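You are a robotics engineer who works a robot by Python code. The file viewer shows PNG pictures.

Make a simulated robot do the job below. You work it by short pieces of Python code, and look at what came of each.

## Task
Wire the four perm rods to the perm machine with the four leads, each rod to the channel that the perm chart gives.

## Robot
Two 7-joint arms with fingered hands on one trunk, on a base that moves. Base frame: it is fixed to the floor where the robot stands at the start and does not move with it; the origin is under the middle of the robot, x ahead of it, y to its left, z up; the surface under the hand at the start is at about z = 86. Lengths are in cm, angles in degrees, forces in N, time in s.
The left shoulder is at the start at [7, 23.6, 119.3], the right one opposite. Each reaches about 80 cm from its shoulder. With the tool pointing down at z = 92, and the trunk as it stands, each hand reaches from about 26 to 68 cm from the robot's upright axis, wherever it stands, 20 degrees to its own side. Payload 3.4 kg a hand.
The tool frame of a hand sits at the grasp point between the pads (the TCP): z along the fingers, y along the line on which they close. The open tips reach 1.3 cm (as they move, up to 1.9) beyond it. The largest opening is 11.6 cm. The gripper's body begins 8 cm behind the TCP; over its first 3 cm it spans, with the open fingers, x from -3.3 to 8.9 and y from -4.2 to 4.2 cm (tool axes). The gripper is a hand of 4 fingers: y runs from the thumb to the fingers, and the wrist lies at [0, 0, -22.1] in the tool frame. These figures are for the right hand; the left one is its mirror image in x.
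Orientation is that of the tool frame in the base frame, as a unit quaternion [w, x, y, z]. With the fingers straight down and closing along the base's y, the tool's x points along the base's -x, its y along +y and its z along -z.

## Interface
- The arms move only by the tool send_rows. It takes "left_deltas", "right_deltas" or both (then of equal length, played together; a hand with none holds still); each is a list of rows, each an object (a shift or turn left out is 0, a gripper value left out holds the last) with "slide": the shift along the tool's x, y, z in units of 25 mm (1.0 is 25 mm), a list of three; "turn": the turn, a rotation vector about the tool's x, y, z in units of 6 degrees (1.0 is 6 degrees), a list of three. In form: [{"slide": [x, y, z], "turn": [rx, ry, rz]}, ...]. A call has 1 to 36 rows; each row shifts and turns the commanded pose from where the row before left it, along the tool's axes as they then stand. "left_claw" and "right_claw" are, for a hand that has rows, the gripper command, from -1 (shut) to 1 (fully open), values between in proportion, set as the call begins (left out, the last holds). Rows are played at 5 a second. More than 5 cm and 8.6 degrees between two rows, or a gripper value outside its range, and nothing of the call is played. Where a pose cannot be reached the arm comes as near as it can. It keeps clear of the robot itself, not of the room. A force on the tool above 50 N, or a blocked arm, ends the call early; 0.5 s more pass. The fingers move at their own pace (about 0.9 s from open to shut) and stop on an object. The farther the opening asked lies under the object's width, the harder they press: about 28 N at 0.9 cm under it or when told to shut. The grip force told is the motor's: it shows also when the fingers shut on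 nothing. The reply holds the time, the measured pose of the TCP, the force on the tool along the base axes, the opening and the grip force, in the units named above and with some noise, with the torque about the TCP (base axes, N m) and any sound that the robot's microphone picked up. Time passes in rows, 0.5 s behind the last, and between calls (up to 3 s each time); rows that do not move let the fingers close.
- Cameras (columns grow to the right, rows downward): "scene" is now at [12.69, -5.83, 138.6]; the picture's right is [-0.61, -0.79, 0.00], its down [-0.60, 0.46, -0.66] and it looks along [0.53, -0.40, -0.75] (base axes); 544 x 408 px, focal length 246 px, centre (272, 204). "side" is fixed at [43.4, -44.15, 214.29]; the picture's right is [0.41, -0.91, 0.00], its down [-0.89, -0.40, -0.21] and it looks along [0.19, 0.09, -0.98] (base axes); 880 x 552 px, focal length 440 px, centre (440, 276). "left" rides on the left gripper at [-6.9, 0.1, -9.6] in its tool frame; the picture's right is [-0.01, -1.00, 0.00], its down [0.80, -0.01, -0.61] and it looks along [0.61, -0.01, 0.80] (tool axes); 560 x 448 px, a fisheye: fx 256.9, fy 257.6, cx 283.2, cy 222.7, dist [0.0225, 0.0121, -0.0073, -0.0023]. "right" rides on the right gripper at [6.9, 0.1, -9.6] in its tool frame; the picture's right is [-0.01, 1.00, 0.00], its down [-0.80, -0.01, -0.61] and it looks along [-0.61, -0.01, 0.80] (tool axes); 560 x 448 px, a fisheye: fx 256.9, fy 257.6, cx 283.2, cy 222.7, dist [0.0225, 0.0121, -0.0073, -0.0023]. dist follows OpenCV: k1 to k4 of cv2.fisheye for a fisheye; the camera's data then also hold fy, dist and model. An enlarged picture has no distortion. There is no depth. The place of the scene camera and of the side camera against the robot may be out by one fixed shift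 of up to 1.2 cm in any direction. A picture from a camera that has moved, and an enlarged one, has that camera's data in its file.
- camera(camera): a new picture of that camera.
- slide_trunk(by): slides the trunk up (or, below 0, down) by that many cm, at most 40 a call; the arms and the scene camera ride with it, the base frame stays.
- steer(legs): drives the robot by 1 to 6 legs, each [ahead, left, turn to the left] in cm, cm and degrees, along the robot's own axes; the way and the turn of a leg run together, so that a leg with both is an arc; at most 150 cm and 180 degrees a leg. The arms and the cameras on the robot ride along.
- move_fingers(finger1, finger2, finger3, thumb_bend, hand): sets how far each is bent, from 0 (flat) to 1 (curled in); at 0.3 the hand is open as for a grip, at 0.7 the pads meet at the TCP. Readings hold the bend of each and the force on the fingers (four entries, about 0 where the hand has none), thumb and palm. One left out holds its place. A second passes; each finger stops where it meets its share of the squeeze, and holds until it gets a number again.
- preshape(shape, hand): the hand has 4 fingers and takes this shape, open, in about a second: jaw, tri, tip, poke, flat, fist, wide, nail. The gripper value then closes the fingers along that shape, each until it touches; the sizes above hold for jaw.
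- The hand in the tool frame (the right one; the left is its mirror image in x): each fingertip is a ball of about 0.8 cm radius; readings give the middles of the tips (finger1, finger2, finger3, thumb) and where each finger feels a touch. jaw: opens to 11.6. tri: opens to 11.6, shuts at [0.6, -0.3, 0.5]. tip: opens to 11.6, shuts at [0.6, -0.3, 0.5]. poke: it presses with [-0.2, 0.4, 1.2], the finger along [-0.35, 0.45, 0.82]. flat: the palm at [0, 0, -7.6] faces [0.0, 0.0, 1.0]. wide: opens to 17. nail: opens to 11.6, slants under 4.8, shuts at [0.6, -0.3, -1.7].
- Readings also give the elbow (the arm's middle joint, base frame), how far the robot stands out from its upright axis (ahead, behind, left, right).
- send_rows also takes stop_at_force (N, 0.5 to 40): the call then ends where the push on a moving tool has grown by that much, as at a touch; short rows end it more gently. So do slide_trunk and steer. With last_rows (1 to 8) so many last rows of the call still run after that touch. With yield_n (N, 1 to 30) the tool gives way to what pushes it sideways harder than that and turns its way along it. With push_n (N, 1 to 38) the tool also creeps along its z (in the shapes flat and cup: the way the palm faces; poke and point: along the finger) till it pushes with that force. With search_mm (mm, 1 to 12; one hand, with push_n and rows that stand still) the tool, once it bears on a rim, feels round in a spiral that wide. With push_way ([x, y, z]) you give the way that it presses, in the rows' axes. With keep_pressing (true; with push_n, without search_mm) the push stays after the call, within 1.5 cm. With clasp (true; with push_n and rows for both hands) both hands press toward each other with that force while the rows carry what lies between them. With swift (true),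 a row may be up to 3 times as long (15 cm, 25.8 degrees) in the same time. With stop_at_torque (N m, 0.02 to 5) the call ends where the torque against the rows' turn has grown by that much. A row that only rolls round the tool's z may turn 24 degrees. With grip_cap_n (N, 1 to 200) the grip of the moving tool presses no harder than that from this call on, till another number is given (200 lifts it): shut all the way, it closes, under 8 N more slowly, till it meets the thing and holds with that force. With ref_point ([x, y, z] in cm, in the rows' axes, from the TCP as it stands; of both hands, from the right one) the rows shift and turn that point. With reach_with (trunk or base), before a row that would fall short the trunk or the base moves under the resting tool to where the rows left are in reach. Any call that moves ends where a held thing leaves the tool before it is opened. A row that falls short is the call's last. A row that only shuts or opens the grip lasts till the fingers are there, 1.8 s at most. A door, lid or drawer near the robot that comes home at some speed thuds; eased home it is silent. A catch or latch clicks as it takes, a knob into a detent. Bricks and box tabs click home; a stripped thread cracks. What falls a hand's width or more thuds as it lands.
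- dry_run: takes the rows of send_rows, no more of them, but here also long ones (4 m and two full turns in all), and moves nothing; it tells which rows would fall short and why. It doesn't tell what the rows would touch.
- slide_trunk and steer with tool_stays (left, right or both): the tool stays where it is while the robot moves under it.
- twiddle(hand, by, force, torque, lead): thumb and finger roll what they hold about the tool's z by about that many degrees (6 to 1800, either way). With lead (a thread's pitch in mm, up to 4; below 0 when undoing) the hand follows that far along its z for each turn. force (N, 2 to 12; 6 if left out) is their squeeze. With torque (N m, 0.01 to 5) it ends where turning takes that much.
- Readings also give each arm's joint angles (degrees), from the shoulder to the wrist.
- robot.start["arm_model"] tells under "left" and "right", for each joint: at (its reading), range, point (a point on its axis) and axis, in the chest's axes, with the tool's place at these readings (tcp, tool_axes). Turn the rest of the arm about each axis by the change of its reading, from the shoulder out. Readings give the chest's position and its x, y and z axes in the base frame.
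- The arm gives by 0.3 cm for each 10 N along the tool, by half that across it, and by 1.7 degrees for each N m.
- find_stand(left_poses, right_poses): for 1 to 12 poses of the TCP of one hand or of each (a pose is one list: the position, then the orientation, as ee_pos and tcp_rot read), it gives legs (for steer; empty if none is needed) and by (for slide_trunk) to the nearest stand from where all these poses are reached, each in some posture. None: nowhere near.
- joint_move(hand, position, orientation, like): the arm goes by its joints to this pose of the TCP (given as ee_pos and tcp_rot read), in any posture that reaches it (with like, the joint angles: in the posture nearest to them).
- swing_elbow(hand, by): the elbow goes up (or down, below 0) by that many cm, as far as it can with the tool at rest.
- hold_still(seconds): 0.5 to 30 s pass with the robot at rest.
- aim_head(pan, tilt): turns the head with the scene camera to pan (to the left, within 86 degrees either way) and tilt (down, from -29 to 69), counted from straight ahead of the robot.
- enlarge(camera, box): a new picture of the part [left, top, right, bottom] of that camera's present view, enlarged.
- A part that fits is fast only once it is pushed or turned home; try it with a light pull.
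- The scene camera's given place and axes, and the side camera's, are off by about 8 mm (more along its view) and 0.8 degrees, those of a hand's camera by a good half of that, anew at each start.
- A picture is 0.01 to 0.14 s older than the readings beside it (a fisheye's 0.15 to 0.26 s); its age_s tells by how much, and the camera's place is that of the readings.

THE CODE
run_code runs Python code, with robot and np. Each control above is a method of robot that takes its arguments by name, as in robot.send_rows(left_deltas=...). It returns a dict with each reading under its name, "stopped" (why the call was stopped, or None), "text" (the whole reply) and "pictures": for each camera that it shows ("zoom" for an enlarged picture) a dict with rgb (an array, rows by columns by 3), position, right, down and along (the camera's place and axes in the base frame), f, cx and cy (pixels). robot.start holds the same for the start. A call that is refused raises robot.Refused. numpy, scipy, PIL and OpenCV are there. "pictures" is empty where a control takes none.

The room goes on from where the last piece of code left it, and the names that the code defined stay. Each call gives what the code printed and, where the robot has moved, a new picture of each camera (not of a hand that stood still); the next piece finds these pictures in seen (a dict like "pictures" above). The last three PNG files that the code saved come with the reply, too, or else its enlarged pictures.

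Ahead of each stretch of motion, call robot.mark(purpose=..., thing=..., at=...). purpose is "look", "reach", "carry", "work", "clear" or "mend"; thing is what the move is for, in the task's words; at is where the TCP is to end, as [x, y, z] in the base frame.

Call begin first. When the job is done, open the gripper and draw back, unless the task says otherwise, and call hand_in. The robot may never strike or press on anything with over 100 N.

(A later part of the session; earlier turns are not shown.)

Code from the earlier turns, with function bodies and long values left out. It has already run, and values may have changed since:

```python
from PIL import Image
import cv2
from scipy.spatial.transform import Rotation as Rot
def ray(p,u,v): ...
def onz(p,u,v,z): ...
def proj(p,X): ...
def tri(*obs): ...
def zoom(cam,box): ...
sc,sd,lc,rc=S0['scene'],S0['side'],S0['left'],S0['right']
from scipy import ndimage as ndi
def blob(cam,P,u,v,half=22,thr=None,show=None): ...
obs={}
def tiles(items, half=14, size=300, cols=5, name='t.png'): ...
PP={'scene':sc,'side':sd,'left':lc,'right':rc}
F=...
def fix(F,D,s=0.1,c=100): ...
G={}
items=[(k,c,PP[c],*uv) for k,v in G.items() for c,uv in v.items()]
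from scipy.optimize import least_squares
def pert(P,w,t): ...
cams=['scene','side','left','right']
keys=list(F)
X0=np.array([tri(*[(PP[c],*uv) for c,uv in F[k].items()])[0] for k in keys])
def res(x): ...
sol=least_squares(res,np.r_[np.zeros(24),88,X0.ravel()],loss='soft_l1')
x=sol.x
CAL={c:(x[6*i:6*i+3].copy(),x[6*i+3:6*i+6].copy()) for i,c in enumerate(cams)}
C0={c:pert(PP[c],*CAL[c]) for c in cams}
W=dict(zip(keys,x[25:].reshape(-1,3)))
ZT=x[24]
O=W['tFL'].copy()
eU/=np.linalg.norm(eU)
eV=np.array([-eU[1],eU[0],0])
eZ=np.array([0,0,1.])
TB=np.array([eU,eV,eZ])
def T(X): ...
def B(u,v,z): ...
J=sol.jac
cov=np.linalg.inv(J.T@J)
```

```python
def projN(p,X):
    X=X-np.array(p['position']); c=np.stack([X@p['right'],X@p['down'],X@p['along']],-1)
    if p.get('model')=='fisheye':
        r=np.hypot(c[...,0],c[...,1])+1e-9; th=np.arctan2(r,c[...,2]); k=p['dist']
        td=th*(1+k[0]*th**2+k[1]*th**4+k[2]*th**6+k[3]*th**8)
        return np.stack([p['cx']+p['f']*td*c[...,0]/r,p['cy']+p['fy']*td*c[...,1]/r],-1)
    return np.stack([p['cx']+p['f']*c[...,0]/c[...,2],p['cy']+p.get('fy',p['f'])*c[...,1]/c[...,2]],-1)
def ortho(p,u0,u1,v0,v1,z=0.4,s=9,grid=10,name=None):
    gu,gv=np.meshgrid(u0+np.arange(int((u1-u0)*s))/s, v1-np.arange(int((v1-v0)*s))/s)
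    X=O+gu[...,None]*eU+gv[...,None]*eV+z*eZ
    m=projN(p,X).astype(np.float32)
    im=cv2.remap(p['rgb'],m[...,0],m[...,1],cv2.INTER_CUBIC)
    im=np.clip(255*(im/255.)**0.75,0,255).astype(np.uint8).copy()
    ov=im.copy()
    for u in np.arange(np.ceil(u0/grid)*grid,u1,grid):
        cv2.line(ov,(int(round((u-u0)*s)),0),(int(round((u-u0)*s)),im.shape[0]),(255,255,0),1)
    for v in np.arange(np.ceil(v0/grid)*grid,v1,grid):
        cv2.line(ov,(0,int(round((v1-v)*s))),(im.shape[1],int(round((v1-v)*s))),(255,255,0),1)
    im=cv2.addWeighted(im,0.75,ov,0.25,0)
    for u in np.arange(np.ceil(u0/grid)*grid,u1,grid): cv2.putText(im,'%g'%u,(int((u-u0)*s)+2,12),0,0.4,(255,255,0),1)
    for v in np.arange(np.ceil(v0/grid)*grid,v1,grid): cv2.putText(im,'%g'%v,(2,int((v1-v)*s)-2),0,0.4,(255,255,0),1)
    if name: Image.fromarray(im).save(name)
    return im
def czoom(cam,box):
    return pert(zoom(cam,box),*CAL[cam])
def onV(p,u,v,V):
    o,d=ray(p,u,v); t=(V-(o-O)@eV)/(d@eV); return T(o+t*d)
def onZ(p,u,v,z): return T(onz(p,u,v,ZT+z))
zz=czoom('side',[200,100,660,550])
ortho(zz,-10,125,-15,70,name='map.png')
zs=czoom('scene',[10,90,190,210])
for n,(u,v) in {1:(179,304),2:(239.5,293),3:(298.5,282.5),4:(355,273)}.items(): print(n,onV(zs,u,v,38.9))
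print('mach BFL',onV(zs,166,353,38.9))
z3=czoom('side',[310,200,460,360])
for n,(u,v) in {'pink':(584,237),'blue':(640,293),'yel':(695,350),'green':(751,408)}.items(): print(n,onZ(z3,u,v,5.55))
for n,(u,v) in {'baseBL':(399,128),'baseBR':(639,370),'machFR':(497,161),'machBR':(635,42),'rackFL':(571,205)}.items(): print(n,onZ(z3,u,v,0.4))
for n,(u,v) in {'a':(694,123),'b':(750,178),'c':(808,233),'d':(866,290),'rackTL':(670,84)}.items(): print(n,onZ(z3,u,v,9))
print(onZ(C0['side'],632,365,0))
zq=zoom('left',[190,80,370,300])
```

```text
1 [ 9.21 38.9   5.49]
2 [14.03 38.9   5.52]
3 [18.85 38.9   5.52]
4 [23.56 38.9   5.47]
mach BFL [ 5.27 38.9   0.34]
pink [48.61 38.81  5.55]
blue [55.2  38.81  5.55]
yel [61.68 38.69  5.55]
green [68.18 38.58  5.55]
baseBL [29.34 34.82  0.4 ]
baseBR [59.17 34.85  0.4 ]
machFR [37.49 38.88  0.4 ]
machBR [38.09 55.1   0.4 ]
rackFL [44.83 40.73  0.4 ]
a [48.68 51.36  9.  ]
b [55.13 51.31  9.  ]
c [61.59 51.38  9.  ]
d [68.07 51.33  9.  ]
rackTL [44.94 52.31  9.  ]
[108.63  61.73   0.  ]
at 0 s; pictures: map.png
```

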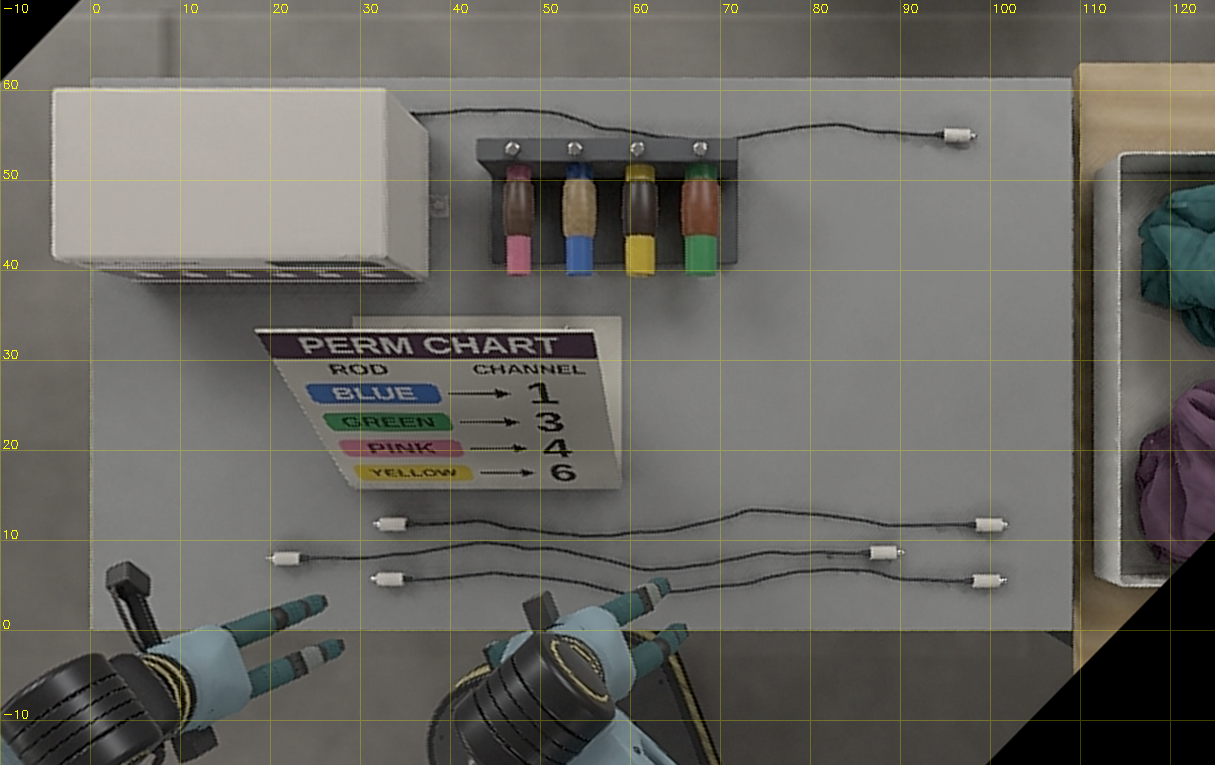

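```python
print('led',tri((lc,305,134),(rc,325,26)),'red',tri((lc,250,133),(rc,383,32)))
print('base front',onz(lc,280,112,25), onz(lc,232,150,25),onz(lc,324,150,25))
AM=robot.start['arm_model']
def fk(hand,q,full=False):
    m=AM[hand]; Rm=np.eye(3); t=np.zeros(3); P=[];A=[]
    for i in range(7):
        a=np.array(m['axis'][i]); a=a/np.linalg.norm(a); p=np.array(m['point'][i])
        P.append(Rm@p+t); A.append(Rm@a)
        th=np.radians(q[i]-m['at'][i]); K=np.array([[0,-a[2],a[1]],[a[2],0,-a[0]],[-a[1],a[0],0]])
        Ri=np.eye(3)+np.sin(th)*K+(1-np.cos(th))*K@K
        t=t+Rm@(p-Ri@p); Rm=Rm@Ri
    pos=Rm@np.array(m['tcp'])+t; Rt=Rm@np.array(m['tool_axes']).T
    return (pos,Rt,np.array(P),np.array(A)) if full else (pos,Rt)
def ik(hand,pos,Rt,q0,iters=60,center=0.0):
    rg=np.array(AM[hand]['range']); q=np.array(q0,float); mid=rg.mean(1); hw=(rg[:,1]-rg[:,0])/2
    for it in range(iters):
        p,Rm,P,A=fk(hand,q,True)
        e=np.r_[pos-p,20*Rot.from_matrix(Rt@Rm.T).as_rotvec()]
        J=np.vstack([np.cross(A,p-P).T,20*A.T])
        if np.linalg.norm(e)<0.02 and (center==0 or it>iters-5): break
        n=np.linalg.norm(e); ee=e*min(1,8/n) if n>0 else e
        free=np.ones(7)
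        for _ in range(2):
            Jf=J*free; Ji=Jf.T@np.linalg.inv(Jf@Jf.T+1.0*np.eye(6)); dq=Ji@ee
            if center and it<iters-10:
                g=-((q-mid)/hw)**7; dq+=center*(np.eye(7)-Ji@Jf)@(g*free)
            qn=q+np.degrees(dq); bad=((qn<rg[:,0])&(dq<0))|((qn>rg[:,1])&(dq>0))
            if not bad.any(): break
            free[bad]=0
        q=np.clip(qn,rg[:,0],rg[:,1])
    p,Rm,P,A=fk(hand,q,True)
    err=np.linalg.norm(np.r_[pos-p,20*Rot.from_matrix(Rt@Rm.T).as_rotvec()])
    return q,err,min((q-rg[:,0]).min(),(rg[:,1]-q).min()),P
for h in('left','right'):
    p,Rm,P,A=fk(h,AM[h]['at'],True); print(h,np.linalg.norm(P[3]-P[1]),np.linalg.norm(P[5]-P[3]))
    q=np.array(AM[h]['at']);q[3]=2; p,Rm,P,A=fk(h,q,True); print(np.linalg.norm(P[5]-P[1]))
z=zoom('left',[170,80,390,380])
z=zoom('side',[0,200,400,552])
```

```text
led (array([ 14.54, -12.13,  29.15]), [0.14, 0.14]) red (array([14.65, 11.3 , 29.14]), [0.16, 0.16])
base front [22.88 -1.4  25.  ] [ 5.54 20.43 25.  ] [  5.77 -21.42  25.  ]
left 27.490456525856388 30.488919298656686
57.78532142291233
right 27.501007254280704 30.477079912616297
57.78420038115518
at 0 s; pictures: 100_zoom.png, 101_zoom.png
```

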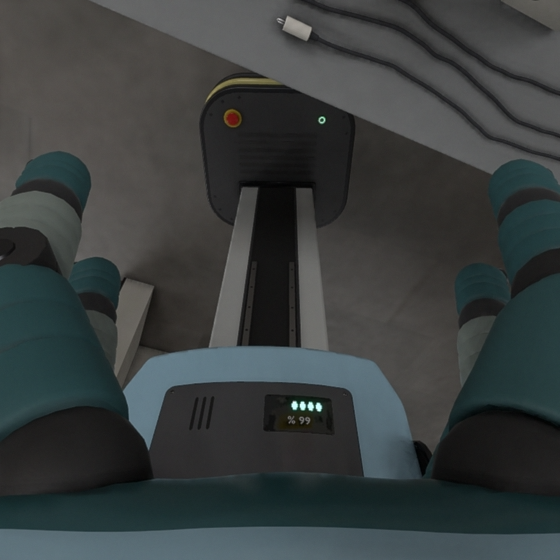

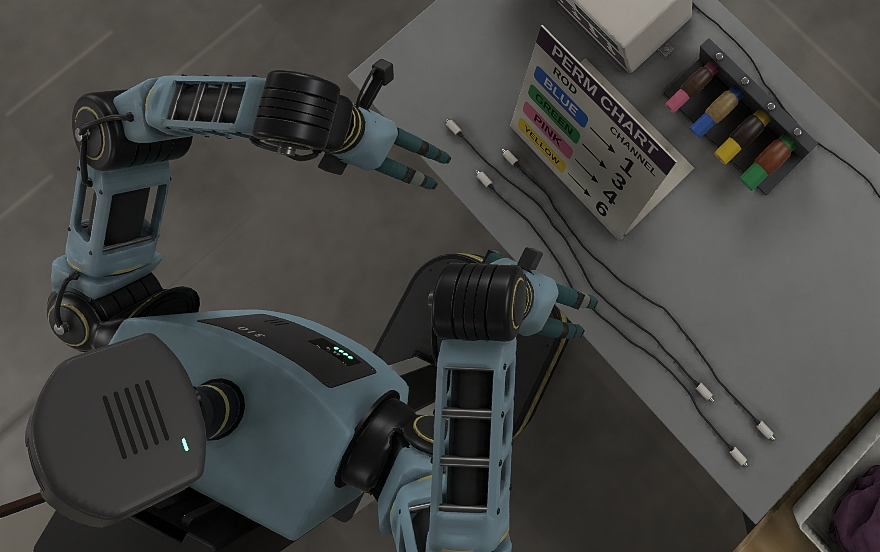

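```python
robot.mark(purpose='reach',thing='lead plug',at=[float(v) for v in robot.start['left_ee_pos']])
r=robot.preshape(shape='tip',hand='left')
print(r['text'])
z=zoom('side',[190,220,330,340])
```

```text
clock: 0.9
left_ee_pos: [41.05, -2.79, 125.0]
left_tcp_rot: [-0.002, 0.0, 1.0, 0.001]
left_wrist_force: [0.7, -0.4, -0.1]
left_wrist_torque: [0.01, 0.01, -0.03]
left_width: 11.59
left_grip_force: 0.2
left_shape: tip
left_bend: [0.3, 0.3, 0.3, 0.3]
left_finger forces: [0.0, 0.1, 0.0, 0.0, 0.0, 0.0]
left_fingertips: [[-1.86, 6.66, 0.47], [2.0, 6.58, 0.47], [1.91, -6.61, 0.54], [-1.92, -6.53, 0.41]]
left_joint angles: [119.0, 3.5, -74.5, 68.0, -67.2, 115.2, -16.4]
left_elbow: [30.71, 22.72, 133.17]
right_ee_pos: [32.94, -28.7, 128.5]
right_tcp_rot: [-0.001, 0.001, 1.0, 0.001]
right_wrist_force: [-0.3, 1.1, -0.4]
right_wrist_torque: [0.01, 0.03, 0.01]
right_width: 11.59
right_grip_force: 0.0
right_shape: jaw
right_bend: [0.3, 0.3, 0.3, 0.3]
right_finger forces: [0.0, 0.0, 0.1, 0.1, 0.0, 0.1]
right_fingertips: [[1.86, 6.62, 0.5], [-1.92, 6.56, 0.53], [-1.92, -6.53, 0.49], [1.92, -6.53, 0.47]]
right_joint angles: [11.6, 145.4, 18.3, 101.9, -28.2, 101.1, 112.2]
right_elbow: [4.97, -38.39, 142.41]
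trunk travel left (down, up): [-70.0, 24.0]
robot x, y, heading: [-0.08, -0.16, 0.0]
stands out: [50.6, 26.3, 29.6, 45.9]
chest position: [0.23, -0.12, 119.27]
chest axes: [[1.0, 0.0, -0.002], [0.0, 1.0, 0.0011], [0.002, -0.0011, 1.0]]
head pan, tilt: [-37.5, 48.4]
at 1 s; pictures: scene, side, 103_zoom.png
```

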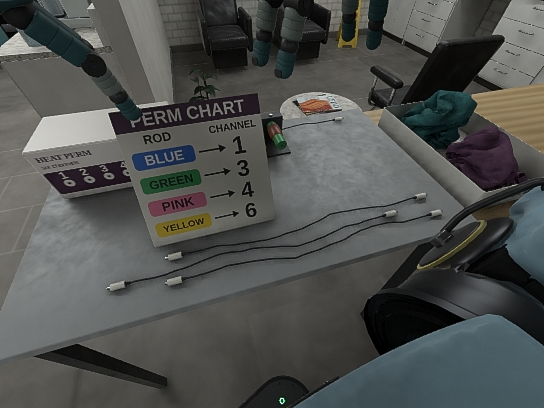

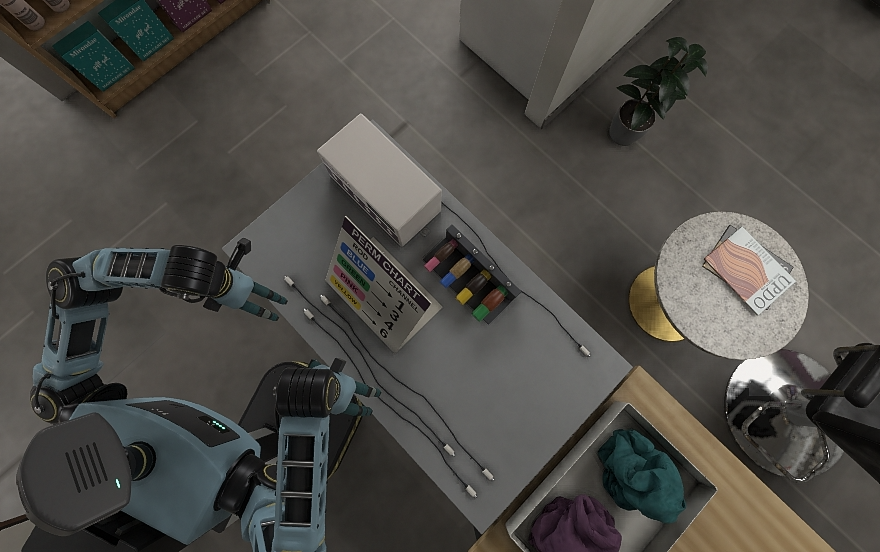

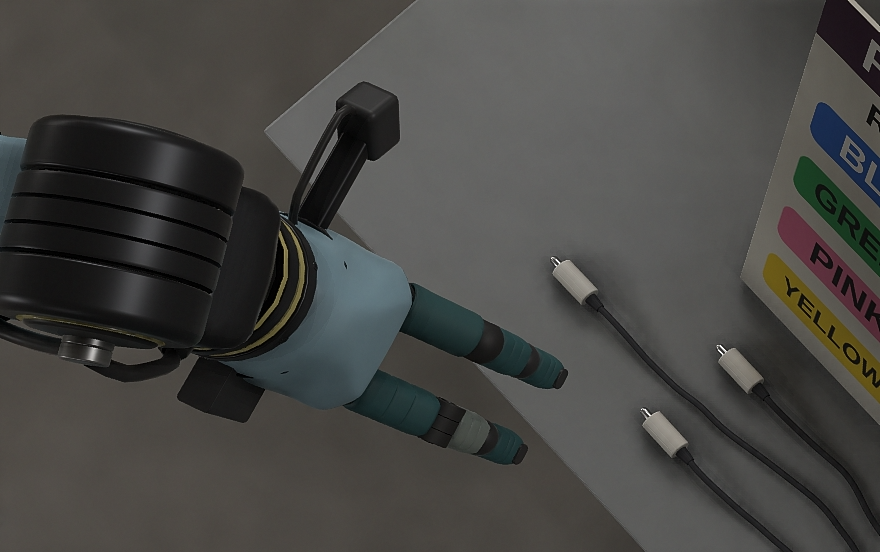

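```python
def unit(v): v=np.array(v,float); return v/np.linalg.norm(v)
def Rz(a): return Rot.from_euler('z',a,degrees=True).as_matrix()
def frame_zx(z,x):
    z=unit(z); x=np.array(x,float); x=unit(x-z*(x@z)); return np.array([x,np.cross(z,x),z]).T
def plugR(hand,az,tilt,opt):
    # az: direction of the pin in the table frame (0=+U, 90=+V); opt 1 camera behind, 2 camera over the pin
    d=np.array([np.cos(np.radians(az)),np.sin(np.radians(az)),0]); t=np.radians(tilt)
    z=d*np.sin(t)-eZ*np.cos(t); c=(d*np.cos(t)+eZ*np.sin(t))*(1 if opt==2 else -1)
    return frame_zx(z,c if hand=='right' else -c)
def chest(st):  # st=(U,V,heading rel. table, chest z in base)
    Rc=Rz(90+st[2]); return np.array([st[0],st[1],st[3]-ZT])+Rc@np.array([0.3,0,0]),Rc
def ikT(hand,st,p,Rt,q0,**k):
    c,Rc=chest(st); q,e,m,P=ik(hand,Rc.T@(np.array(p,float)-c),Rc.T@Rt,q0,**k); return q,e,m,(Rc@P.T).T+c
def interp(p0,R0,p1,R1,dl=4,da=8):
    w=Rot.from_matrix(R1@R0.T).as_rotvec(); n=int(max(1,np.ceil(np.linalg.norm(np.array(p1)-p0)/dl),np.ceil(np.degrees(np.linalg.norm(w))/da)))
    return [(np.array(p0)+(np.array(p1)-p0)*i/n,Rot.from_rotvec(w*i/n).as_matrix()@R0) for i in range(1,n+1)]
def simpath(hand,st,q,poses,verbose=True):
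    c,Rc=chest(st); p,Rm=fk(hand,q); p=Rc@p+c; Rm=Rc@Rm; worst=0
    for nm,p1,R1 in poses:
        em=0;mm=99
        for pp,RR in interp(p,Rm,np.array(p1,float),R1):
            q,e,m,P=ikT(hand,st,pp,RR,q,iters=18,center=0.08); em=max(em,e);mm=min(mm,m)
        p,Rm=np.array(p1,float),R1; worst=max(worst,em)
        if verbose: print('%-9s err %.1f/%.1f marg %3.0f/%3.0f'%(nm,e,em,m,mm),np.round(q).astype(int),'elb',np.round(P[3]),'wr',np.round(P[5]))
    return q,worst
sl=np.array([0,0.5,0.866]); nrm=np.array([0,-0.866,0.5]); Ux=np.array([1.,0,0])
def chartR(phi,sgn):
    f=np.radians(phi); z=-sl*np.cos(f)-Ux*np.sin(f); x=sgn*(Ux*np.cos(f)-sl*np.sin(f)); return frame_zx(z,x)
qR=np.array(r['right_joint angles']); qL=np.array(r['left_joint angles'])
ctop=np.array([44.25,30.9,26.4]); cc=np.array([44.25,25.3,0])
for st in [(64,-13,21.2,119.3),(62,-14,21.2,125)]:
  for phi,sgn in [(35,1),(35,-1)]:
    print(st,phi,sgn)
    Rg=chartR(phi,sgn); g=ctop-sl*4
    park=np.array([98.5,32,0]); Rp=Rz(-90); gp=park+Rp@(g-cc)
    mid=np.array([78,24,1.5]); Rm_=Rz(-25)
    poses=[('pre',g-Rg[:,2]*10,Rg),('grasp',g,Rg),('mid',mid+Rm_@(g-cc),Rm_@Rg),('park',gp,Rp@Rg),('off',gp-Rp@Rg[:,2]*10,Rp@Rg)]
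    q,w=simpath('right',st,qR,poses)
    for opt in (1,2):
        simpath('right',st,q,[('preD%d'%opt,(92,54.9,20),plugR('right',0,35,opt)),('D',(96,54.9,1),plugR('right',0,35,opt))])
```

```text
(64, -13, 21.2, 119.3) 35 1
pre       err 0.0/0.0 marg   1/  1 [-54 146  61  84 -18  69  63] elb [88. 26. 46.] wr [63. 42. 46.]
grasp     err 0.9/0.9 marg   0/  0 [-66 147  69  94 -31  54  71] elb [87. 28. 42.] wr [58. 37. 39.]
mid       err 0.0/0.0 marg  15/  5 [-20  62  51 126 -58 100  90] elb [108.   9.  22.] wr [95. 30. 40.]
park      err 0.0/0.0 marg  19/ 13 [-43  39  89 122 -82  96 107] elb [106.  -3.  18.] wr [111.  19.  39.]
off       err 0.0/0.0 marg   7/  7 [-49  44 109 114 -71 108 107] elb [108.  -4.  22.] wr [115.  14.  46.]
preD1     err 7.6/7.6 marg   0/  0 [  87   26  -35   23 -164  115  172] elb [84. 30. 34.] wr [81. 59. 40.]
D         err 5.3/17.6 marg   0/  0 [  76   25  -39    2 -164   84  172] elb [83. 29. 29.] wr [87. 58. 21.]
preD2     err 0.0/0.0 marg   3/  2 [-58 144  33  58 -80  93  27] elb [90. 27. 43.] wr [79. 55. 38.]
D         err 2.6/2.6 marg   0/  0 [-66 147   8  68 -68  58  37] elb [89. 28. 40.] wr [84. 52. 21.]
(64, -13, 21.2, 119.3) 35 -1
pre       err 11.4/11.4 marg   0/  0 [-29 147  18 115  44  42 172] elb [92. 20. 52.] wr [71. 36. 36.]
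grasp     err 9.9/10.8 marg   0/  0 [-43 147  33 119  47  22 172] elb [89. 24. 48.] wr [66. 31. 31.]
mid       err 5.9/8.8 marg   0/  0 [  4 147 -45 124  23  68 172] elb [99.  8. 55.] wr [99. 31. 34.]
park      err 6.6/6.7 marg   0/  0 [ -5 147 -83 110  59  74 172] elb [99. 10. 54.] wr [117.  19.  31.]
off       err 10.1/39.2 marg   0/  0 [ -46  147 -114  100   82  115  163] elb [94. 22. 48.] wr [122.  11.  46.]
preD1     err 21.3/21.3 marg   0/  0 [-66 134  50   2 -60 105 155] elb [93. 27. 39.] wr [108.  52.  49.]
D         err 31.3/31.3 marg   0/  0 [-66 137  67   2 -87  98 155] elb [92. 27. 41.] wr [105.  53.  50.]
preD2     err 18.1/18.1 marg   0/  0 [ 170  105 -147  108   55  -97  172] elb [108.  13.  27.] wr [96. 38. 40.]
D         err 16.7/17.7 marg   0/  0 [ 170  147 -147  110   20  -87  172] elb [99.  7. 11.] wr [98. 35. 21.]
(62, -14, 21.2, 125) 35 1
pre       err 0.0/0.0 marg   4/  4 [-56 143  55  88 -18  65  56] elb [88. 25. 50.] wr [63. 42. 46.]
grasp     err 0.7/0.7 marg   0/  0 [-66 147  59  95 -25  49  61] elb [85. 27. 47.] wr [58. 37. 39.]
mid       err 0.0/0.0 marg  14/  5 [-25  55  49 124 -65 101  80] elb [105.   6.  25.] wr [95. 30. 40.]
park      err 0.0/0.0 marg  23/ 14 [-41  34  82 117 -87  92  97] elb [103.  -5.  22.] wr [111.  19.  39.]
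off       err 0.0/0.0 marg  11/ 11 [-47  37 100 113 -77 104  97] elb [104.  -6.  25.] wr [115.  14.  46.]
preD1     err 5.0/5.0 marg   0/  0 [  71   38  -35   46 -164  115  172] elb [88. 27. 33.] wr [82. 56. 40.]
D         err 5.0/26.2 marg   0/  0 [  70   27  -35    2 -164   74  172] elb [83. 28. 32.] wr [87. 56. 21.]
preD2     err 0.0/0.0 marg   2/  2 [-64 144  30  55 -78  85  27] elb [88. 27. 46.] wr [79. 55. 38.]
D         err 5.9/5.9 marg   0/  0 [-66 147   0  73 -67  44  40] elb [87. 27. 45.] wr [86. 48. 23.]
(62, -14, 21.2, 125) 35 -1
pre       err 10.0/10.0 marg   0/  0 [-34 147  15 113  41  42 170] elb [89. 20. 56.] wr [71. 36. 38.]
grasp     err 8.7/9.5 marg   0/  0 [-49 147  30 117  43  23 170] elb [87. 24. 52.] wr [65. 32. 33.]
mid       err 3.2/7.5 marg   0/  0 [ -4 147 -45 123  24  63 170] elb [96. 10. 60.] wr [97. 30. 37.]
park      err 2.8/3.2 marg   0/  0 [ -8 147 -81 114  63  63 170] elb [96. 11. 60.] wr [113.  18.  35.]
off       err 7.1/8.2 marg   0/  0 [ -66  147 -101  106   97  115  165] elb [91. 25. 48.] wr [118.  13.  44.]
preD1     err 19.7/19.7 marg   0/  0 [-66 147  21   2 -44 115 166] elb [86. 27. 46.] wr [94. 54. 57.]
D         err 36.2/36.2 marg   0/  0 [-66 132  71   2 -90  94 156] elb [92. 25. 46.] wr [107.  50.  54.]
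preD2     err 16.1/16.1 marg   0/  0 [ -66  147   -5    9  163 -100  166] elb [87. 27. 45.] wr [94. 55. 54.]
D         err 31.6/31.6 marg   0/  0 [-66 138  -3   9 164 -96 158] elb [91. 26. 44.] wr [103.  53.  52.]
at 1 s; pictures: none, as the robot has not moved
```

```python
Z0={}
for h in('left','right'):
    p,Rm,P,A=fk(h,np.zeros(7),True); Z0[h]=(p,Rm,P,A); print(h,p,'\n',Rm.T,'\n',P,'\n',A)
```

```text
left [  6.92  23.66 -79.85] 
 [[-0.  1. -0.]
 [ 1.  0.  0.]
 [ 0. -0. -1.]] 
 [[  6.76  17.05   0.  ]
 [  6.77  23.74  -0.01]
 [  6.78  23.74  -8.22]
 [  9.69  23.71 -27.35]
 [  6.84  23.7  -37.06]
 [  6.88  23.69 -57.7 ]
 [  6.89  23.68 -63.2 ]] 
 [[ 0. -1.  0.]
 [ 1.  0.  0.]
 [-0.  0.  1.]
 [ 0. -1.  0.]
 [-0.  0.  1.]
 [ 0. -1.  0.]
 [-0.  0.  1.]]
right [  6.92 -23.56 -79.78] 
 [[-0.  1. -0.]
 [ 1.  0.  0.]
 [ 0. -0. -1.]] 
 [[  6.76 -16.79   0.04]
 [  6.76 -23.48   0.05]
 [  6.77 -23.49  -8.15]
 [  9.68 -23.51 -27.3 ]
 [  6.84 -23.52 -37.01]
 [  6.87 -23.53 -57.64]
 [  6.88 -23.54 -63.14]] 
 [[ 0. -1.  0.]
 [-1.  0. -0.]
 [ 0. -0. -1.]
 [-0. -1.  0.]
 [ 0. -0. -1.]
 [-0. -1.  0.]
 [ 0. -0. -1.]]
at 1 s; pictures: none, as the robot has not moved
```

```python
import warnings; warnings.filterwarnings('ignore')
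RG=np.array(AM['right']['range'])
def Ry(a): c,s=np.cos(a),np.sin(a); return np.array([[c,0,s],[0,1,0],[-s,0,c]])
def allik(hand,pos,Rt,step=5):
    p0,R0,P,A=Z0[hand]; S=P[1]; E=P[3]; Wr=P[5]; sg=1 if hand=='left' else -1
    w=pos-Rt[:,2]*22.14; d=w-S; L=np.linalg.norm(d)
    a=E-S; b=Wr-E
    qs=np.radians(np.linspace(11.5,150,300)); Ls=np.array([np.linalg.norm(a+Ry(-t)@b) for t in qs])
    if L>Ls[0] or L<Ls[-1]: return np.zeros((0,7)),np.zeros((0,3)),L
    q4=np.interp(-L,-Ls,qs); w0=a+Ry(-q4)@b
    Rb=Rot.align_vectors([d],[w0])[0]
    Rs=Rot.from_rotvec(np.outer(np.radians(np.arange(0,360,step)),d/L))*Rb
    e=Rs.as_euler('YXZ',degrees=True)
    Rw=Rot.from_matrix(np.transpose(Rs.as_matrix()@Ry(-q4),(0,2,1))@(Rt@R0.T)); f=Rw.as_euler('ZYZ',degrees=True)
    El=S+Rs.apply(a); out=[];eo=[]
    wrap=lambda x:(x+180)%360-180
    for ee in (e,np.c_[e[:,0]+180,180-e[:,1],e[:,2]+180]):
        for ff in (f,np.c_[f[:,0]+180,-f[:,1],f[:,2]+180]):
            out.append(wrap(np.c_[-ee[:,0],sg*ee[:,1],sg*ee[:,2],np.full(len(e),np.degrees(q4)),sg*ff[:,0],-ff[:,1],sg*ff[:,2]])); eo.append(El)
    Q=np.vstack(out); El=np.vstack(eo)
    ok=((Q>=RG[:,0])&(Q<=RG[:,1])).all(1)
    return Q[ok],El[ok],L
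def marg(Q): return np.minimum(Q-RG[:,0],RG[:,1]-Q).min(-1)
def solT(hand,st,p,Rt):
    c,Rc=chest(st); Q,E,L=allik(hand,Rc.T@(np.array(p,float)-c),Rc.T@Rt); return Q,(E@Rc.T+c),L
def show(hand,st,nm,p,Rt,br=None):
    Q,E,L=solT(hand,st,p,Rt); s='%-8s L=%.0f'%(nm,L)
    for b1 in (0,1):
        for b2 in (1,-1):
            m=((Q[:,1]>90)==b1)&(Q[:,5]*b2>=0)&(E[:,2]>9) if len(Q) else []
            if np.any(m) and (b1==0 or br):
                mm=marg(Q[m]); i=np.argmax(mm)
                s+='\n      %s m=%2.0f n=%2d %s elb %s'%('FN'[1-b1]+'+-'[b2<0],mm[i],m.sum(),np.round(Q[m][i]).astype(int),np.round(E[m][i]).astype(int))
    print(s)
p,Rm=fk('right',[30,20,10,70,20,40,30]); Q,E,L=allik('right',p,Rm); print(len(Q),Q[0],np.linalg.norm(fk('right',Q[0])[0]-p))
p,Rm=fk('left',[30,20,10,70,20,40,30]); Q,E,L=allik('left',p,Rm); print(len(Q),Q[0],np.linalg.norm(fk('left',Q[0])[0]-p))
st=(62,-14,21.2,119.3)
for sgn in (1,-1):
    Rg=chartR(35,sgn); g=ctop-sl*4; gp=park+Rp@(g-cc)
    print('sgn',sgn)
    show('right',st,'pre',g-Rg[:,2]*10,Rg,1);show('right',st,'grasp',g,Rg,1);show('right',st,'park',gp,Rp@Rg,1)
for opt in (1,2):
    for t in (0,35): show('right',st,'D o%d t%d'%(opt,t),(96,54.9,1),plugR('right',0,t,opt))
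```

```text
101 [  29.83   21.05    8.61   69.99 -157.61  -40.41 -151.3 ] 0.07619281728379317
101 [  29.81   21.08    8.7    69.98 -157.4   -40.32 -151.32] 0.07531460364344157
sgn 1
pre      L=47
      N+ m=40 n=23 [ 118   40 -107   84  -28   74   68] elb [88 26 43]
      N- m=31 n=18 [  95   40  -74   84  130  -84 -100] elb [88 28 36]
      F+ m= 6 n= 5 [-58 141  67  84 -24  73  65] elb [88 25 44]
      F- m= 6 n= 3 [ -58  141   67   84  156  -73 -115] elb [88 25 44]
grasp    L=45
      N+ m=51 n=27 [102  36 -95  91 -44  64  77] elb [86 28 37]
      N- m=41 n=22 [ 88  35 -77  91 123 -72 -96] elb [85 28 33]
      F+ m= 0 n= 1 [-65 147  67  91 -28  58  68] elb [85 27 42]
      F- m= 0 n= 1 [ -65  147   67   91  152  -58 -112] elb [85 27 42]
park     L=35
      N+ m=26 n=21 [144  14  93 116  77  89  -4] elb [85 19 54]
      N- m=20 n= 9 [-45  42  89 116  98 -95 -77] elb [105  -4  20]
      F+ m= 9 n=19 [135 138 -91 116 -82  95 103] elb [105  -4  20]
      F- m= 9 n=19 [135 138 -91 116  98 -95 -77] elb [105  -4  20]
sgn -1
pre      L=47
      N+ m=40 n=23 [ 118   40 -107   84  -28   74 -112] elb [88 26 43]
      N- m=31 n=18 [ 95  40 -74  84 130 -84  80] elb [88 28 36]
      F+ m= 6 n= 5 [ -58  141   67   84  -23   73 -115] elb [88 25 44]
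      F- m= 6 n= 3 [-58 141  67  84 157 -73  65] elb [88 25 44]
grasp    L=45
      N+ m=51 n=27 [ 102   36  -95   91  -44   64 -103] elb [86 28 37]
      N- m=41 n=22 [ 88  35 -77  91 123 -72  84] elb [85 28 33]
      F+ m= 0 n= 1 [ -65  147   67   91  -28   58 -112] elb [85 27 42]
      F- m= 0 n= 1 [-65 147  67  91 152 -58  68] elb [85 27 42]
park     L=35
      N+ m=20 n= 9 [-45  42  89 116 -81  95 -77] elb [105  -4  20]
      N- m=26 n=21 [ 144   14   93  116 -103  -89   -4] elb [85 19 54]
      F+ m= 9 n=19 [135 138 -91 116 -81  95 -77] elb [105  -4  20]
      F- m= 9 n=19 [135 138 -91 116  99 -95 103] elb [105  -4  20]
D o1 t0  L=57
      N+ m=25 n=29 [ 81  17  98  36  91  80 147] elb [82 28 28]
      N- m=34 n=58 [ 81  17  98  36 -89 -80 -33] elb [82 28 28]
D o1 t35 L=56
      N+ m=20 n=37 [  89   43 -124   45  -98   80 -152] elb [89 27 31]
      N- m=32 n=55 [  84   45 -111   45   72  -83   27] elb [90 27 29]
D o2 t0  L=57
      N+ m=34 n=52 [ 81  17  98  36  91  80 -33] elb [82 28 28]
      N- m=25 n=35 [ 81  17  98  36 -89 -80 147] elb [82 28 28]
D o2 t35 L=56
      N+ m=32 n=51 [  84   45 -111   45 -108   83   27] elb [90 27 29]
      N- m=20 n=40 [  89   43 -124   45   81  -79 -152] elb [89 27 31]
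at 1 s; pictures: none, as the robot has not moved
```

```python
def chain(hand,st,poses,q0=None,dl=8,da=12,verbose=True,branch=None):
    # best bottleneck margin over continuous postures (dynamic programming)
    seq=[];names=[]
    for i,(nm,p,Rt) in enumerate(poses):
        if i==0: seq.append((np.array(p,float),Rt)); names.append(nm)
        else:
            s=interp(seq[-1][0],seq[-1][1],np.array(p,float),Rt,dl,da); seq+=s; names+=[None]*(len(s)-1)+[nm]
    layers=[]
    for k,(p,Rt) in enumerate(seq):
        Q,E,L=solT(hand,st,p,Rt)
        m=(E[:,2]>12)&(Q[:,1]<90) if len(Q) else np.zeros(0,bool)
        if branch and len(Q): m&=Q[:,5]*branch>0
        Q,E=Q[m],E[m]
        if not len(Q):
            if verbose: print('  none at',k,names[k],p,'L',round(L))
            return -1,None
        sc_=np.minimum(marg(Q),(57.8-L)*12)
        if k==0:
            val=sc_.copy() if q0 is None else np.where(np.abs(Q-q0).max(1)<25,sc_,-1); bp=None; cost=np.zeros(len(Q))
        else:
            D=np.abs(Q[:,None]-layers[-1][0][None]); M=np.where(D.max(2)<32,np.minimum(layers[-1][2][None],sc_[:,None]),-1)
            Cc=layers[-1][4][None]+(D**2).sum(2)
            bp=np.argmax(M-Cc*1e-4,1); ar=np.arange(len(Q)); val=M[ar,bp]; cost=Cc[ar,bp]
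        layers.append((Q,E,val,bp,cost,L))
    i=np.argmax(layers[-1][2]-layers[-1][4]*1e-4); best=layers[-1][2][i]; path=[]
    for k in range(len(seq)-1,-1,-1):
        Q,E,val,bp,_,L=layers[k]; path.append((names[k],Q[i],E[i],L))
        if bp is not None: i=bp[i]
    path=path[::-1]
    if verbose:
        for nm,q,e,L in path:
            if nm: print('  %-8s L%.0f m%3.0f'%(nm,L,marg(q)),np.round(q).astype(int),'elb',np.round(e).astype(int))
    return best,path
def chartposes(phi,sgn,gu,rot=-90,park=np.array([98.5,32,0]),ds=4):
    Rg=chartR(phi,sgn); g=ctop-sl*ds+Ux*gu; Rp=Rz(rot); gp=park+Rp@(g-cc); mid=np.array([76,26,1.5]); Rm_=Rz(rot*0.2)
    return [('pre',g-Rg[:,2]*9,Rg),('grasp',g,Rg),('mid',mid+Rm_@(g-cc),Rm_@Rg),('park',gp,Rp@Rg),('off',gp-Rp@Rg[:,2]*9,Rp@Rg)]
for st in [(45.6,-34.9,21.2,119.3),(52,-24,21.2,119.3),(55,-22,21.2,119.3),(55,-22,0,119.3),(55,-22,10,130),(60,-14,21.2,119.3)]:
    print(st,[(phi,gu,round(chain('right',st,chartposes(phi,1,gu),verbose=False,branch=1)[0])) for phi,gu in [(30,0),(45,0),(45,6),(45,11),(60,11),(75,11)]])
```

```text
(45.6, -34.9, 21.2, 119.3) [(30, 0, -1), (45, 0, -1), (45, 6, -1), (45, 11, -1), (60, 11, -1), (75, 11, -1)]
(52, -24, 21.2, 119.3) [(30, 0, 2), (45, 0, 15), (45, 6, 8), (45, 11, 5), (60, 11, 9), (75, 11, 16)]
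(55, -22, 21.2, 119.3) [(30, 0, 4), (45, 0, 19), (45, 6, 10), (45, 11, 5), (60, 11, 12), (75, 11, 18)]
(55, -22, 0, 119.3) [(30, 0, -1), (45, 0, 10), (45, 6, 19), (45, 11, 11), (60, 11, 18), (75, 11, 11)]
(55, -22, 10, 130) [(30, 0, 20), (45, 0, 31), (45, 6, 21), (45, 11, 15), (60, 11, 24), (75, 11, 20)]
(60, -14, 21.2, 119.3) [(30, 0, 7), (45, 0, 15), (45, 6, 11), (45, 11, 8), (60, 11, 11), (75, 11, 6)]
at 1 s; pictures: none, as the robot has not moved
```

```python
import itertools,time
def pm(hand,st,p,Rt,branch=None):
    Q,E,L=solT(hand,st,p,Rt)
    if not len(Q): return -1
    m=(E[:,2]>12)&(Q[:,1]<90)
    if branch: m&=Q[:,5]*branch>0
    return min(marg(Q[m]).max(),(57.8-L)*12) if m.any() else -1
t0=time.time(); out=[]
for U,V,hd,z in itertools.product((58,64,70),(-18,-13,-9),(10,21,35),(119,127,135)):
    st=(U,V,hd,z)
    d=[pm('right',st,(96,54.9,1),plugR('right',0,t,2),1) for t in (0,35)]
    if max(d)<10: continue
    c=chain('right',st,chartposes(45,1,0),verbose=False,branch=1)[0]
    out.append((min(c,max(d)),st,round(c),np.round(d)))
for o in sorted(out,key=lambda o:-o[0])[:14]: print(o)
print(time.time()-t0)
SOCK={n:9.2+4.8*(n-1) for n in range(1,7)}; ROD={'pink':48.65,'blue':55.15,'yellow':61.65,'green':68.15}
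def lpath(hand,p,az,tilt,opt,U):
    R0=plugR(hand,az,tilt,opt);R1=plugR(hand,90,tilt,opt)
    return [('above',(p[0],p[1],8),R0),('pick',(p[0],p[1],1),R0),('up',(p[0],p[1]+2,7),R0),('pre',(U,30,6),R1),('in',(U,37,5.5),R1)]
for st in [(50,-22,0,130),(50,-22,10,130),(55,-22,10,130),(50,-18,0,135),(50,-22,0,120),(45,-22,0,130)]:
    print(st)
    for opt in (1,2):
        print('  opt',opt,'L',[round(chain('left',st,lpath('left',p,180,40,opt,U),verbose=False)[0]) for p,U in [((34,12),9.2),((22,8),18.8),((34,6),33.2)]],
          'R',[[round(chain('right',st,lpath('right',p,0,t,opt,U),verbose=False)[0]) for p,U in [((100,6),48.6),((88,9),68)]] for t in (10,40)])
```

```text
(np.float64(18.412718636935693), (58, -9, 10, 119), 18, array([21., 31.]))
(np.float64(15.338113601754117), (64, -13, 21, 119), 15, array([32., 31.]))
(np.float64(14.063486126210279), (64, -18, 35, 119), 14, array([10., 29.]))
(np.float64(13.740484918188002), (58, -13, 21, 119), 14, array([12., 32.]))
(np.float64(13.204922702848307), (64, -9, 21, 135), 13, array([16., 10.]))
(np.float64(12.950299545007965), (70, -18, 35, 119), 13, array([28., 30.]))
(np.float64(11.639475579411737), (58, -13, 35, 127), 12, array([16., 43.]))
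(np.float64(10.97773590816385), (58, -9, 21, 119), 11, array([39., 30.]))
(np.float64(10.854752444270218), (58, -9, 21, 127), 11, array([33., 38.]))
(np.float64(10.61883162402205), (64, -9, 10, 119), 11, array([38., 30.]))
(np.float64(10.57805632557347), (64, -13, 35, 119), 11, array([41., 30.]))
(np.float64(10.5216940226816), (64, -13, 35, 135), 14, array([ 6., 11.]))
(np.float64(10.250570529365405), (70, -13, 35, 135), 10, array([23., 12.]))
(np.float64(10.150446009627672), (58, -18, 35, 119), 10, array([-1., 19.]))
2.155597686767578
(50, -22, 0, 130)
  opt 1 L [20, 16, 18] R [[-1, 14], [15, 15]]
  opt 2 L [4, 3, 9] R [[-1, 14], [15, 8]]
(50, -22, 10, 130)
  opt 1 L [19, 17, 18] R [[14, 8], [9, 8]]
  opt 2 L [11, 9, 14] R [[14, 8], [9, 8]]
(55, -22, 10, 130)
  opt 1 L [19, 18, 18] R [[11, 4], [7, 9]]
  opt 2 L [10, 9, 12] R [[11, 4], [7, 9]]
(50, -18, 0, 135)
  opt 1 L [18, 14, 16] R [[19, 13], [17, 17]]
  opt 2 L [2, 6, 13] R [[19, 13], [14, 14]]
(50, -22, 0, 120)
  opt 1 L [12, 6, 16] R [[9, 7], [-1, 4]]
  opt 2 L [12, 6, 16] R [[9, 7], [-1, 4]]
(45, -22, 0, 130)
  opt 1 L [20, 17, 19] R [[23, 19], [16, 16]]
  opt 2 L [4, 5, 13] R [[23, 19], [16, 11]]
at 1 s; pictures: none, as the robot has not moved
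```

```python
from scipy.spatial.transform import Slerp
last=r
def q2R(q): return Rot.from_quat([q[1],q[2],q[3],q[0]]).as_matrix()
def R2q(Rm): x,y,z,w=Rot.from_matrix(Rm).as_quat(); return [float(w),float(x),float(y),float(z)]
def pose(hand,rd=None):
    rd=rd or last
    return T(rd[hand+'_ee_pos']), TB@q2R(rd[hand+'_tcp_rot'])
def stand(rd=None):
    rd=rd or last; x,y,h=rd['robot x, y, heading']; t=T([x,y,0])
    return (t[0],t[1],h-np.degrees(np.arctan2(eV[1],eV[0])),rd['chest position'][2])
def path(p0,R0,wps,v=3.5,w=7.0,rnd=3.0,n=None,ease=True):
    P=[np.array(p0,float)]+[np.array(p,float) for p,_ in wps]; Rs=[R0]+[Rm for _,Rm in wps]
    dp=[];dq=[]
    for i in range(len(P)-1):
        d=np.linalg.norm(P[i+1]-P[i]); a=np.degrees(Rot.from_matrix(Rs[i+1]@Rs[i].T).magnitude())
        m=max(2,int(40*max(d/v,a/w)))
        sp=Slerp([0,1],Rot.from_matrix([Rs[i],Rs[i+1]])); s=np.arange(m)/m
        dp.append(P[i]+np.outer(s,P[i+1]-P[i])); dq.append(sp(s).as_quat())
    dp=np.vstack(dp+[P[-1][None]]); dq=np.vstack(dq+[Rot.from_matrix(Rs[-1]).as_quat()[None]])
    for i in range(1,len(dq)):
        if dq[i]@dq[i-1]<0: dq[i]*=-1
    X=np.c_[dp,dq]; k=min(int(40*rnd/v),len(X)//2-1)
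    if len(wps)>1 and k>1:
        Xp=np.vstack([2*X[0]-X[k:0:-1],X,2*X[-1]-X[-2:-k-2:-1]]); X=ndi.uniform_filter1d(Xp,2*k+1,axis=0)[k:-k]
    L=(len(X)-1)/40
    N=n or int(np.ceil(L+(1.5 if ease else 0)))
    vel=np.ones(N)
    if ease and N>=4: vel[[0,-1]]=0.45; vel[[1,-2]]=0.85
    s=np.cumsum(vel)/vel.sum()*(len(X)-1)
    Y=np.array([np.interp(s,np.arange(len(X)),X[:,j]) for j in range(7)]).T
    return [(y[:3],Rot.from_quat(y[3:]).as_matrix()) for y in Y]
def rows(p0,R0,seq):
    out=[]
    for p,Rm in seq:
        out.append({'slide':[float(x) for x in R0.T@(p-p0)/2.5],'turn':[float(x) for x in np.degrees(Rot.from_matrix(R0.T@Rm).as_rotvec())/6]}); p0,R0=p,Rm
    return out
def mk(hand,wps,**k):
    p,Rm=pose(hand); return rows(p,Rm,path(p,Rm,wps,**k))
def rep(rd,hands=('left','right')):
    global last; last=rd
    print('t',rd['clock'],'stopped:',rd['stopped'])
    for h in hands:
        p,Rm=pose(h,rd)
        print(' ',h,'p',p,'z',Rm[:,2],'x',Rm[:,0],'F',TB@np.array(rd[h+'_wrist_force']),'w',rd[h+'_width'],'g',rd[h+'_grip_force'],'\n     q',np.round(rd[h+'_joint angles']).astype(int),'elb',np.round(T(rd[h+'_elbow'])),'ff',rd[h+'_finger forces'])
    known=set(robot.start.keys())
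    for l in rd['text'].split('\n'):
        if l.split(':')[0] not in known and l.strip(): print('  >',l)
    return rd
def mark(purpose,thing,p): robot.mark(purpose=purpose,thing=thing,at=[round(float(v),1) for v in B(*p)])
def claw(w): return float(np.clip(2*w/11.6-1,-1,1))
def dry(hand,wps,**k):
    d=robot.dry_run(**{hand+'_deltas':mk(hand,wps,**k)}); print(d['text']); return d
st0=stand(); print(st0)
pL,RL=pose('left'); print(pL,pose('right')[0])
pLn=T([30,30,121])
dry('left',[(pLn,RL)])
st1=(62,-13,21.2,121)
for z in (119.3,123,127):
    st=(62,-13,21.2,z); print(z); chain('right',st,chartposes(45,1,0),branch=1); show('right',st,'D',(96,54.9,1),plugR('right',0,35,2));show('right',st,'D',(96,54.9,1),plugR('right',0,35,1))
```

```text
(np.float64(45.85149197373958), np.float64(-34.86156145284732), np.float64(21.17647413111346), 119.27)
[33.45  4.44 38.35] [60.54  6.24 41.85]
every row is in reach
left fingertips at the last pose, as now bent (base frame): [[31.8, 36.8, 120.5], [28.0, 36.8, 120.5], [28.0, 23.6, 120.5], [31.8, 23.6, 120.5]]
119.3
  pre      L42 m 26 [ 63  37 -36  99 -73  89  91] elb [88 27 24]
  grasp    L41 m 25 [ 51  21 -32 102 -91  90  94] elb [81 25 18]
  mid      L33 m 21 [-24  62  51 122 -55  94  79] elb [106   9  22]
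  park     L32 m 20 [-40  32  90 124 -85  90 102] elb [102  -5  16]
  off      L34 m 15 [-47  33 108 120 -73 100 101] elb [103  -7  19]
D        L=55
      N+ m=31 n=50 [  84   48 -111   51 -109   84   30] elb [91 27 30]
      N- m=23 n=42 [  90   46 -124   51   80  -80 -149] elb [91 28 31]
D        L=55
      N+ m=23 n=39 [  90   46 -124   51 -100   80 -149] elb [91 28 31]
      N- m=31 n=54 [  84   48 -111   51   71  -84   30] elb [91 27 30]
123
  pre      L41 m 25 [ 54  34 -31 101 -79  90  89] elb [87 26 25]
  grasp    L41 m 23 [ 43  18 -28 102 -97  92  90] elb [81 23 19]
  mid      L33 m 20 [-22  56  46 123 -61  95  75] elb [105   8  23]
  park     L32 m 19 [-44  27  86 125 -86  83  97] elb [101  -7  20]
  off      L33 m 17 [-49  26 103 122 -74  94  95] elb [101  -9  22]
D        L=56
      N+ m=35 n=51 [  79   45 -109   44 -109   80   29] elb [90 28 31]
      N- m=22 n=38 [  83   43 -122   44   80  -77 -150] elb [89 28 32]
D        L=56
      N+ m=22 n=35 [  83   43 -122   44 -100   77 -150] elb [89 28 32]
      N- m=35 n=55 [  79   45 -109   44   71  -80   29] elb [90 28 31]
127
  pre      L41 m 27 [ 48  35 -31 102 -82  88  85] elb [88 25 27]
  grasp    L41 m 25 [  38   19  -29  102 -100   90   85] elb [82 22 21]
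  mid      L33 m 19 [-23  50  42 123 -68  96  71] elb [104   6  25]
  park     L32 m 20 [-39  21  81 124 -91  84  91] elb [98 -7 21]
  off      L33 m 20 [-42  21  98 123 -80  95  91] elb [99 -9 23]
D        L=57
      N+ m=31 n=51 [ 50  13  30  33 130  81  -1] elb [81 25 26]
      N- m=20 n=24 [  77   36 -125   33   86  -71 -152] elb [86 28 33]
D        L=57
      N+ m=20 n=20 [  77   36 -125   33  -93   71 -152] elb [86 28 33]
      N- m=31 n=55 [ 48  19  11  33 -31 -84   3] elb [83 25 25]
at 1 s; pictures: scene, side
```

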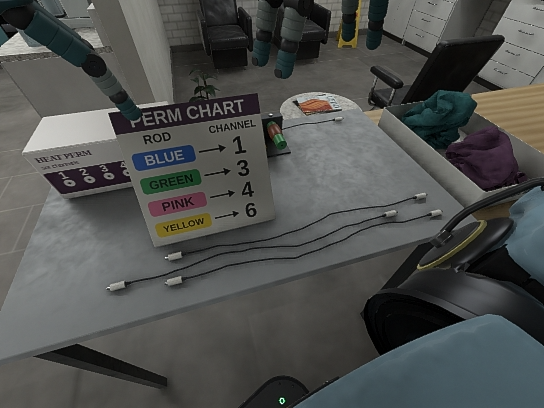

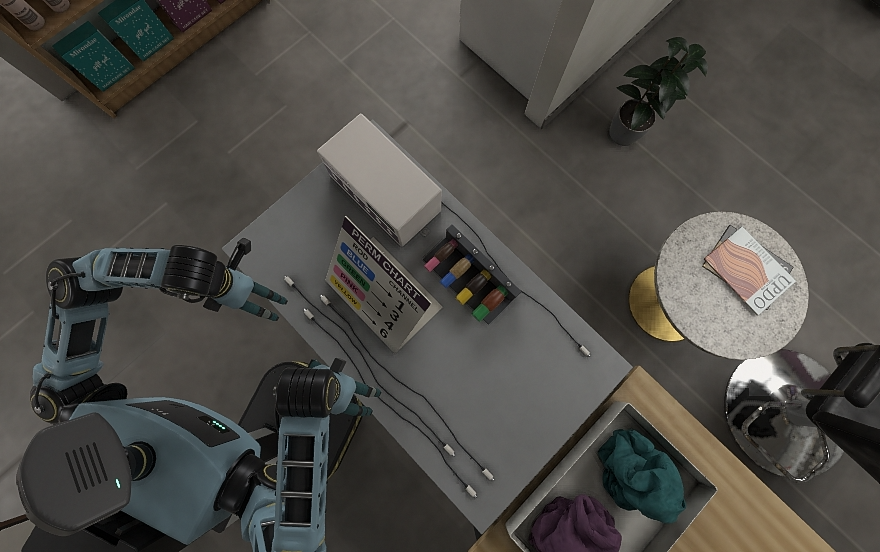

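```python
Rg=chartR(33,-1); g=ctop-sl*3.3
def cpose(c,rot): return (np.array(c,float)+Rz(rot)@(g-cc),Rz(rot)@Rg)
cpath=[((44.25,25.3,2),0),((60,25,2.2),-3),((78,26,2.2),-15),((90,30,2.2),-55),((98,32,1.5),-90),((98,32,0),-90)]
for c,rot in cpath: print(c,rot,[np.round((np.array(c)+Rz(rot)@np.array([a,b,0]))[:2]).tolist() for a,b in((-15,9.55),(15,9.55),(15,-9.55),(-15,-9.55))])
def cposes(): 
    pk=cpose(*cpath[-1])
    return [('pre',g-Rg[:,2]*8,Rg),('grasp',g,Rg)]+[('c%d'%i,*cpose(*c)) for i,c in enumerate(cpath)]+[('off',pk[0]-pk[1][:,2]*8,pk[1])]
out=[]
for U,V,hd,z in itertools.product((46,52,58,64),(-26,-22,-18,-13),(0,10,21),(127,135,142)):
    st=(U,V,hd,z); out.append((round(chain('right',st,cposes(),verbose=False,branch=1)[0]),st))
print(sorted(out,reverse=True)[:30])
for st in [(52,-18,21,135),(58,-18,10,135)]: print(st); chain('right',st,cposes(),branch=1)
```

```text
(44.25, 25.3, 2) 0 [[29.0, 35.0], [59.0, 35.0], [59.0, 16.0], [29.0, 16.0]]
(60, 25, 2.2) -3 [[46.0, 35.0], [75.0, 34.0], [74.0, 15.0], [45.0, 16.0]]
(78, 26, 2.2) -15 [[66.0, 39.0], [95.0, 31.0], [90.0, 13.0], [61.0, 21.0]]
(90, 30, 2.2) -55 [[89.0, 48.0], [106.0, 23.0], [91.0, 12.0], [74.0, 37.0]]
(98, 32, 1.5) -90 [[108.0, 47.0], [108.0, 17.0], [88.0, 17.0], [88.0, 47.0]]
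(98, 32, 0) -90 [[108.0, 47.0], [108.0, 17.0], [88.0, 17.0], [88.0, 47.0]]
[(32, (58, -18, 10, 142)), (30, (64, -22, 21, 142)), (29, (58, -13, 10, 142)), (29, (58, -18, 10, 135)), (29, (58, -22, 21, 142)), (29, (52, -13, 0, 135)), (28, (64, -18, 10, 127)), (28, (64, -22, 21, 135)), (28, (58, -13, 0, 135)), (27, (64, -13, 10, 142)), (27, (64, -18, 21, 142)), (27, (58, -13, 0, 127)), (27, (52, -13, 10, 142)), (27, (52, -13, 0, 142)), (26, (64, -18, 10, 135)), (26, (58, -18, 21, 142)), (25, (58, -13, 0, 142)), (25, (52, -18, 10, 142)), (25, (52, -18, 0, 135)), (24, (64, -13, 21, 142)), (24, (64, -13, 10, 135)), (24, (64, -18, 21, 135)), (24, (58, -13, 10, 135)), (24, (58, -26, 21, 135)), (23, (58, -13, 21, 142)), (23, (58, -22, 21, 135)), (23, (52, -18, 21, 142)), (23, (52, -18, 10, 135)), (23, (52, -18, 0, 142)), (23, (52, -18, 0, 127))]
(52, -18, 21, 135)
  pre      L46 m 35 [  78   52  -78   86  -55   80 -121] elb [83 22 45]
  grasp    L45 m 30 [  50   41  -49   90  -79   85 -113] elb [80 20 36]
  c0       L45 m 29 [  52   41  -49   91  -78   86 -111] elb [80 20 36]
  c1       L41 m 24 [  28   65  -26  101  -68   91 -122] elb [91 13 38]
  c2       L45 m 20 [ -40   76   39   90  -57   95 -142] elb [97  5 43]
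  c3       L48 m 19 [ -41   59   60   80  -72   96 -126] elb [97 -1 38]
  c4       L47 m 24 [ -42   46   72   85  -85   84 -105] elb [95 -5 35]
  c5       L47 m 24 [ -42   45   70   84  -85   82 -107] elb [95 -6 35]
  off      L47 m 18 [ -48   45   84   83  -82   93 -107] elb [96 -7 37]
(58, -18, 10, 135)
  pre      L53 m 40 [  95   20 -105   61  -35   75 -131] elb [82 20 50]
  grasp    L52 m 40 [  81   17  -93   64  -52   70 -124] elb [80 20 44]
  c0       L52 m 40 [  80   17  -87   65  -56   73 -121] elb [81 20 44]
  c1       L46 m 38 [  77   47  -83   88  -56   77 -124] elb [94 16 44]
  c2       L45 m 30 [  63   73  -68   89  -54   85 -135] elb [103   7  45]
  c3       L45 m 31 [ -15   67   25   90  -71   84 -115] elb [105  -2  39]
  c4       L42 m 37 [-29  52  49  99 -89  76 -91] elb [103  -9  34]
  c5       L42 m 36 [-30  51  47  98 -89  74 -93] elb [103  -9  34]
  off      L41 m 29 [-34  50  63 100 -86  86 -93] elb [103 -11  35]
at 1 s; pictures: none, as the robot has not moved
```

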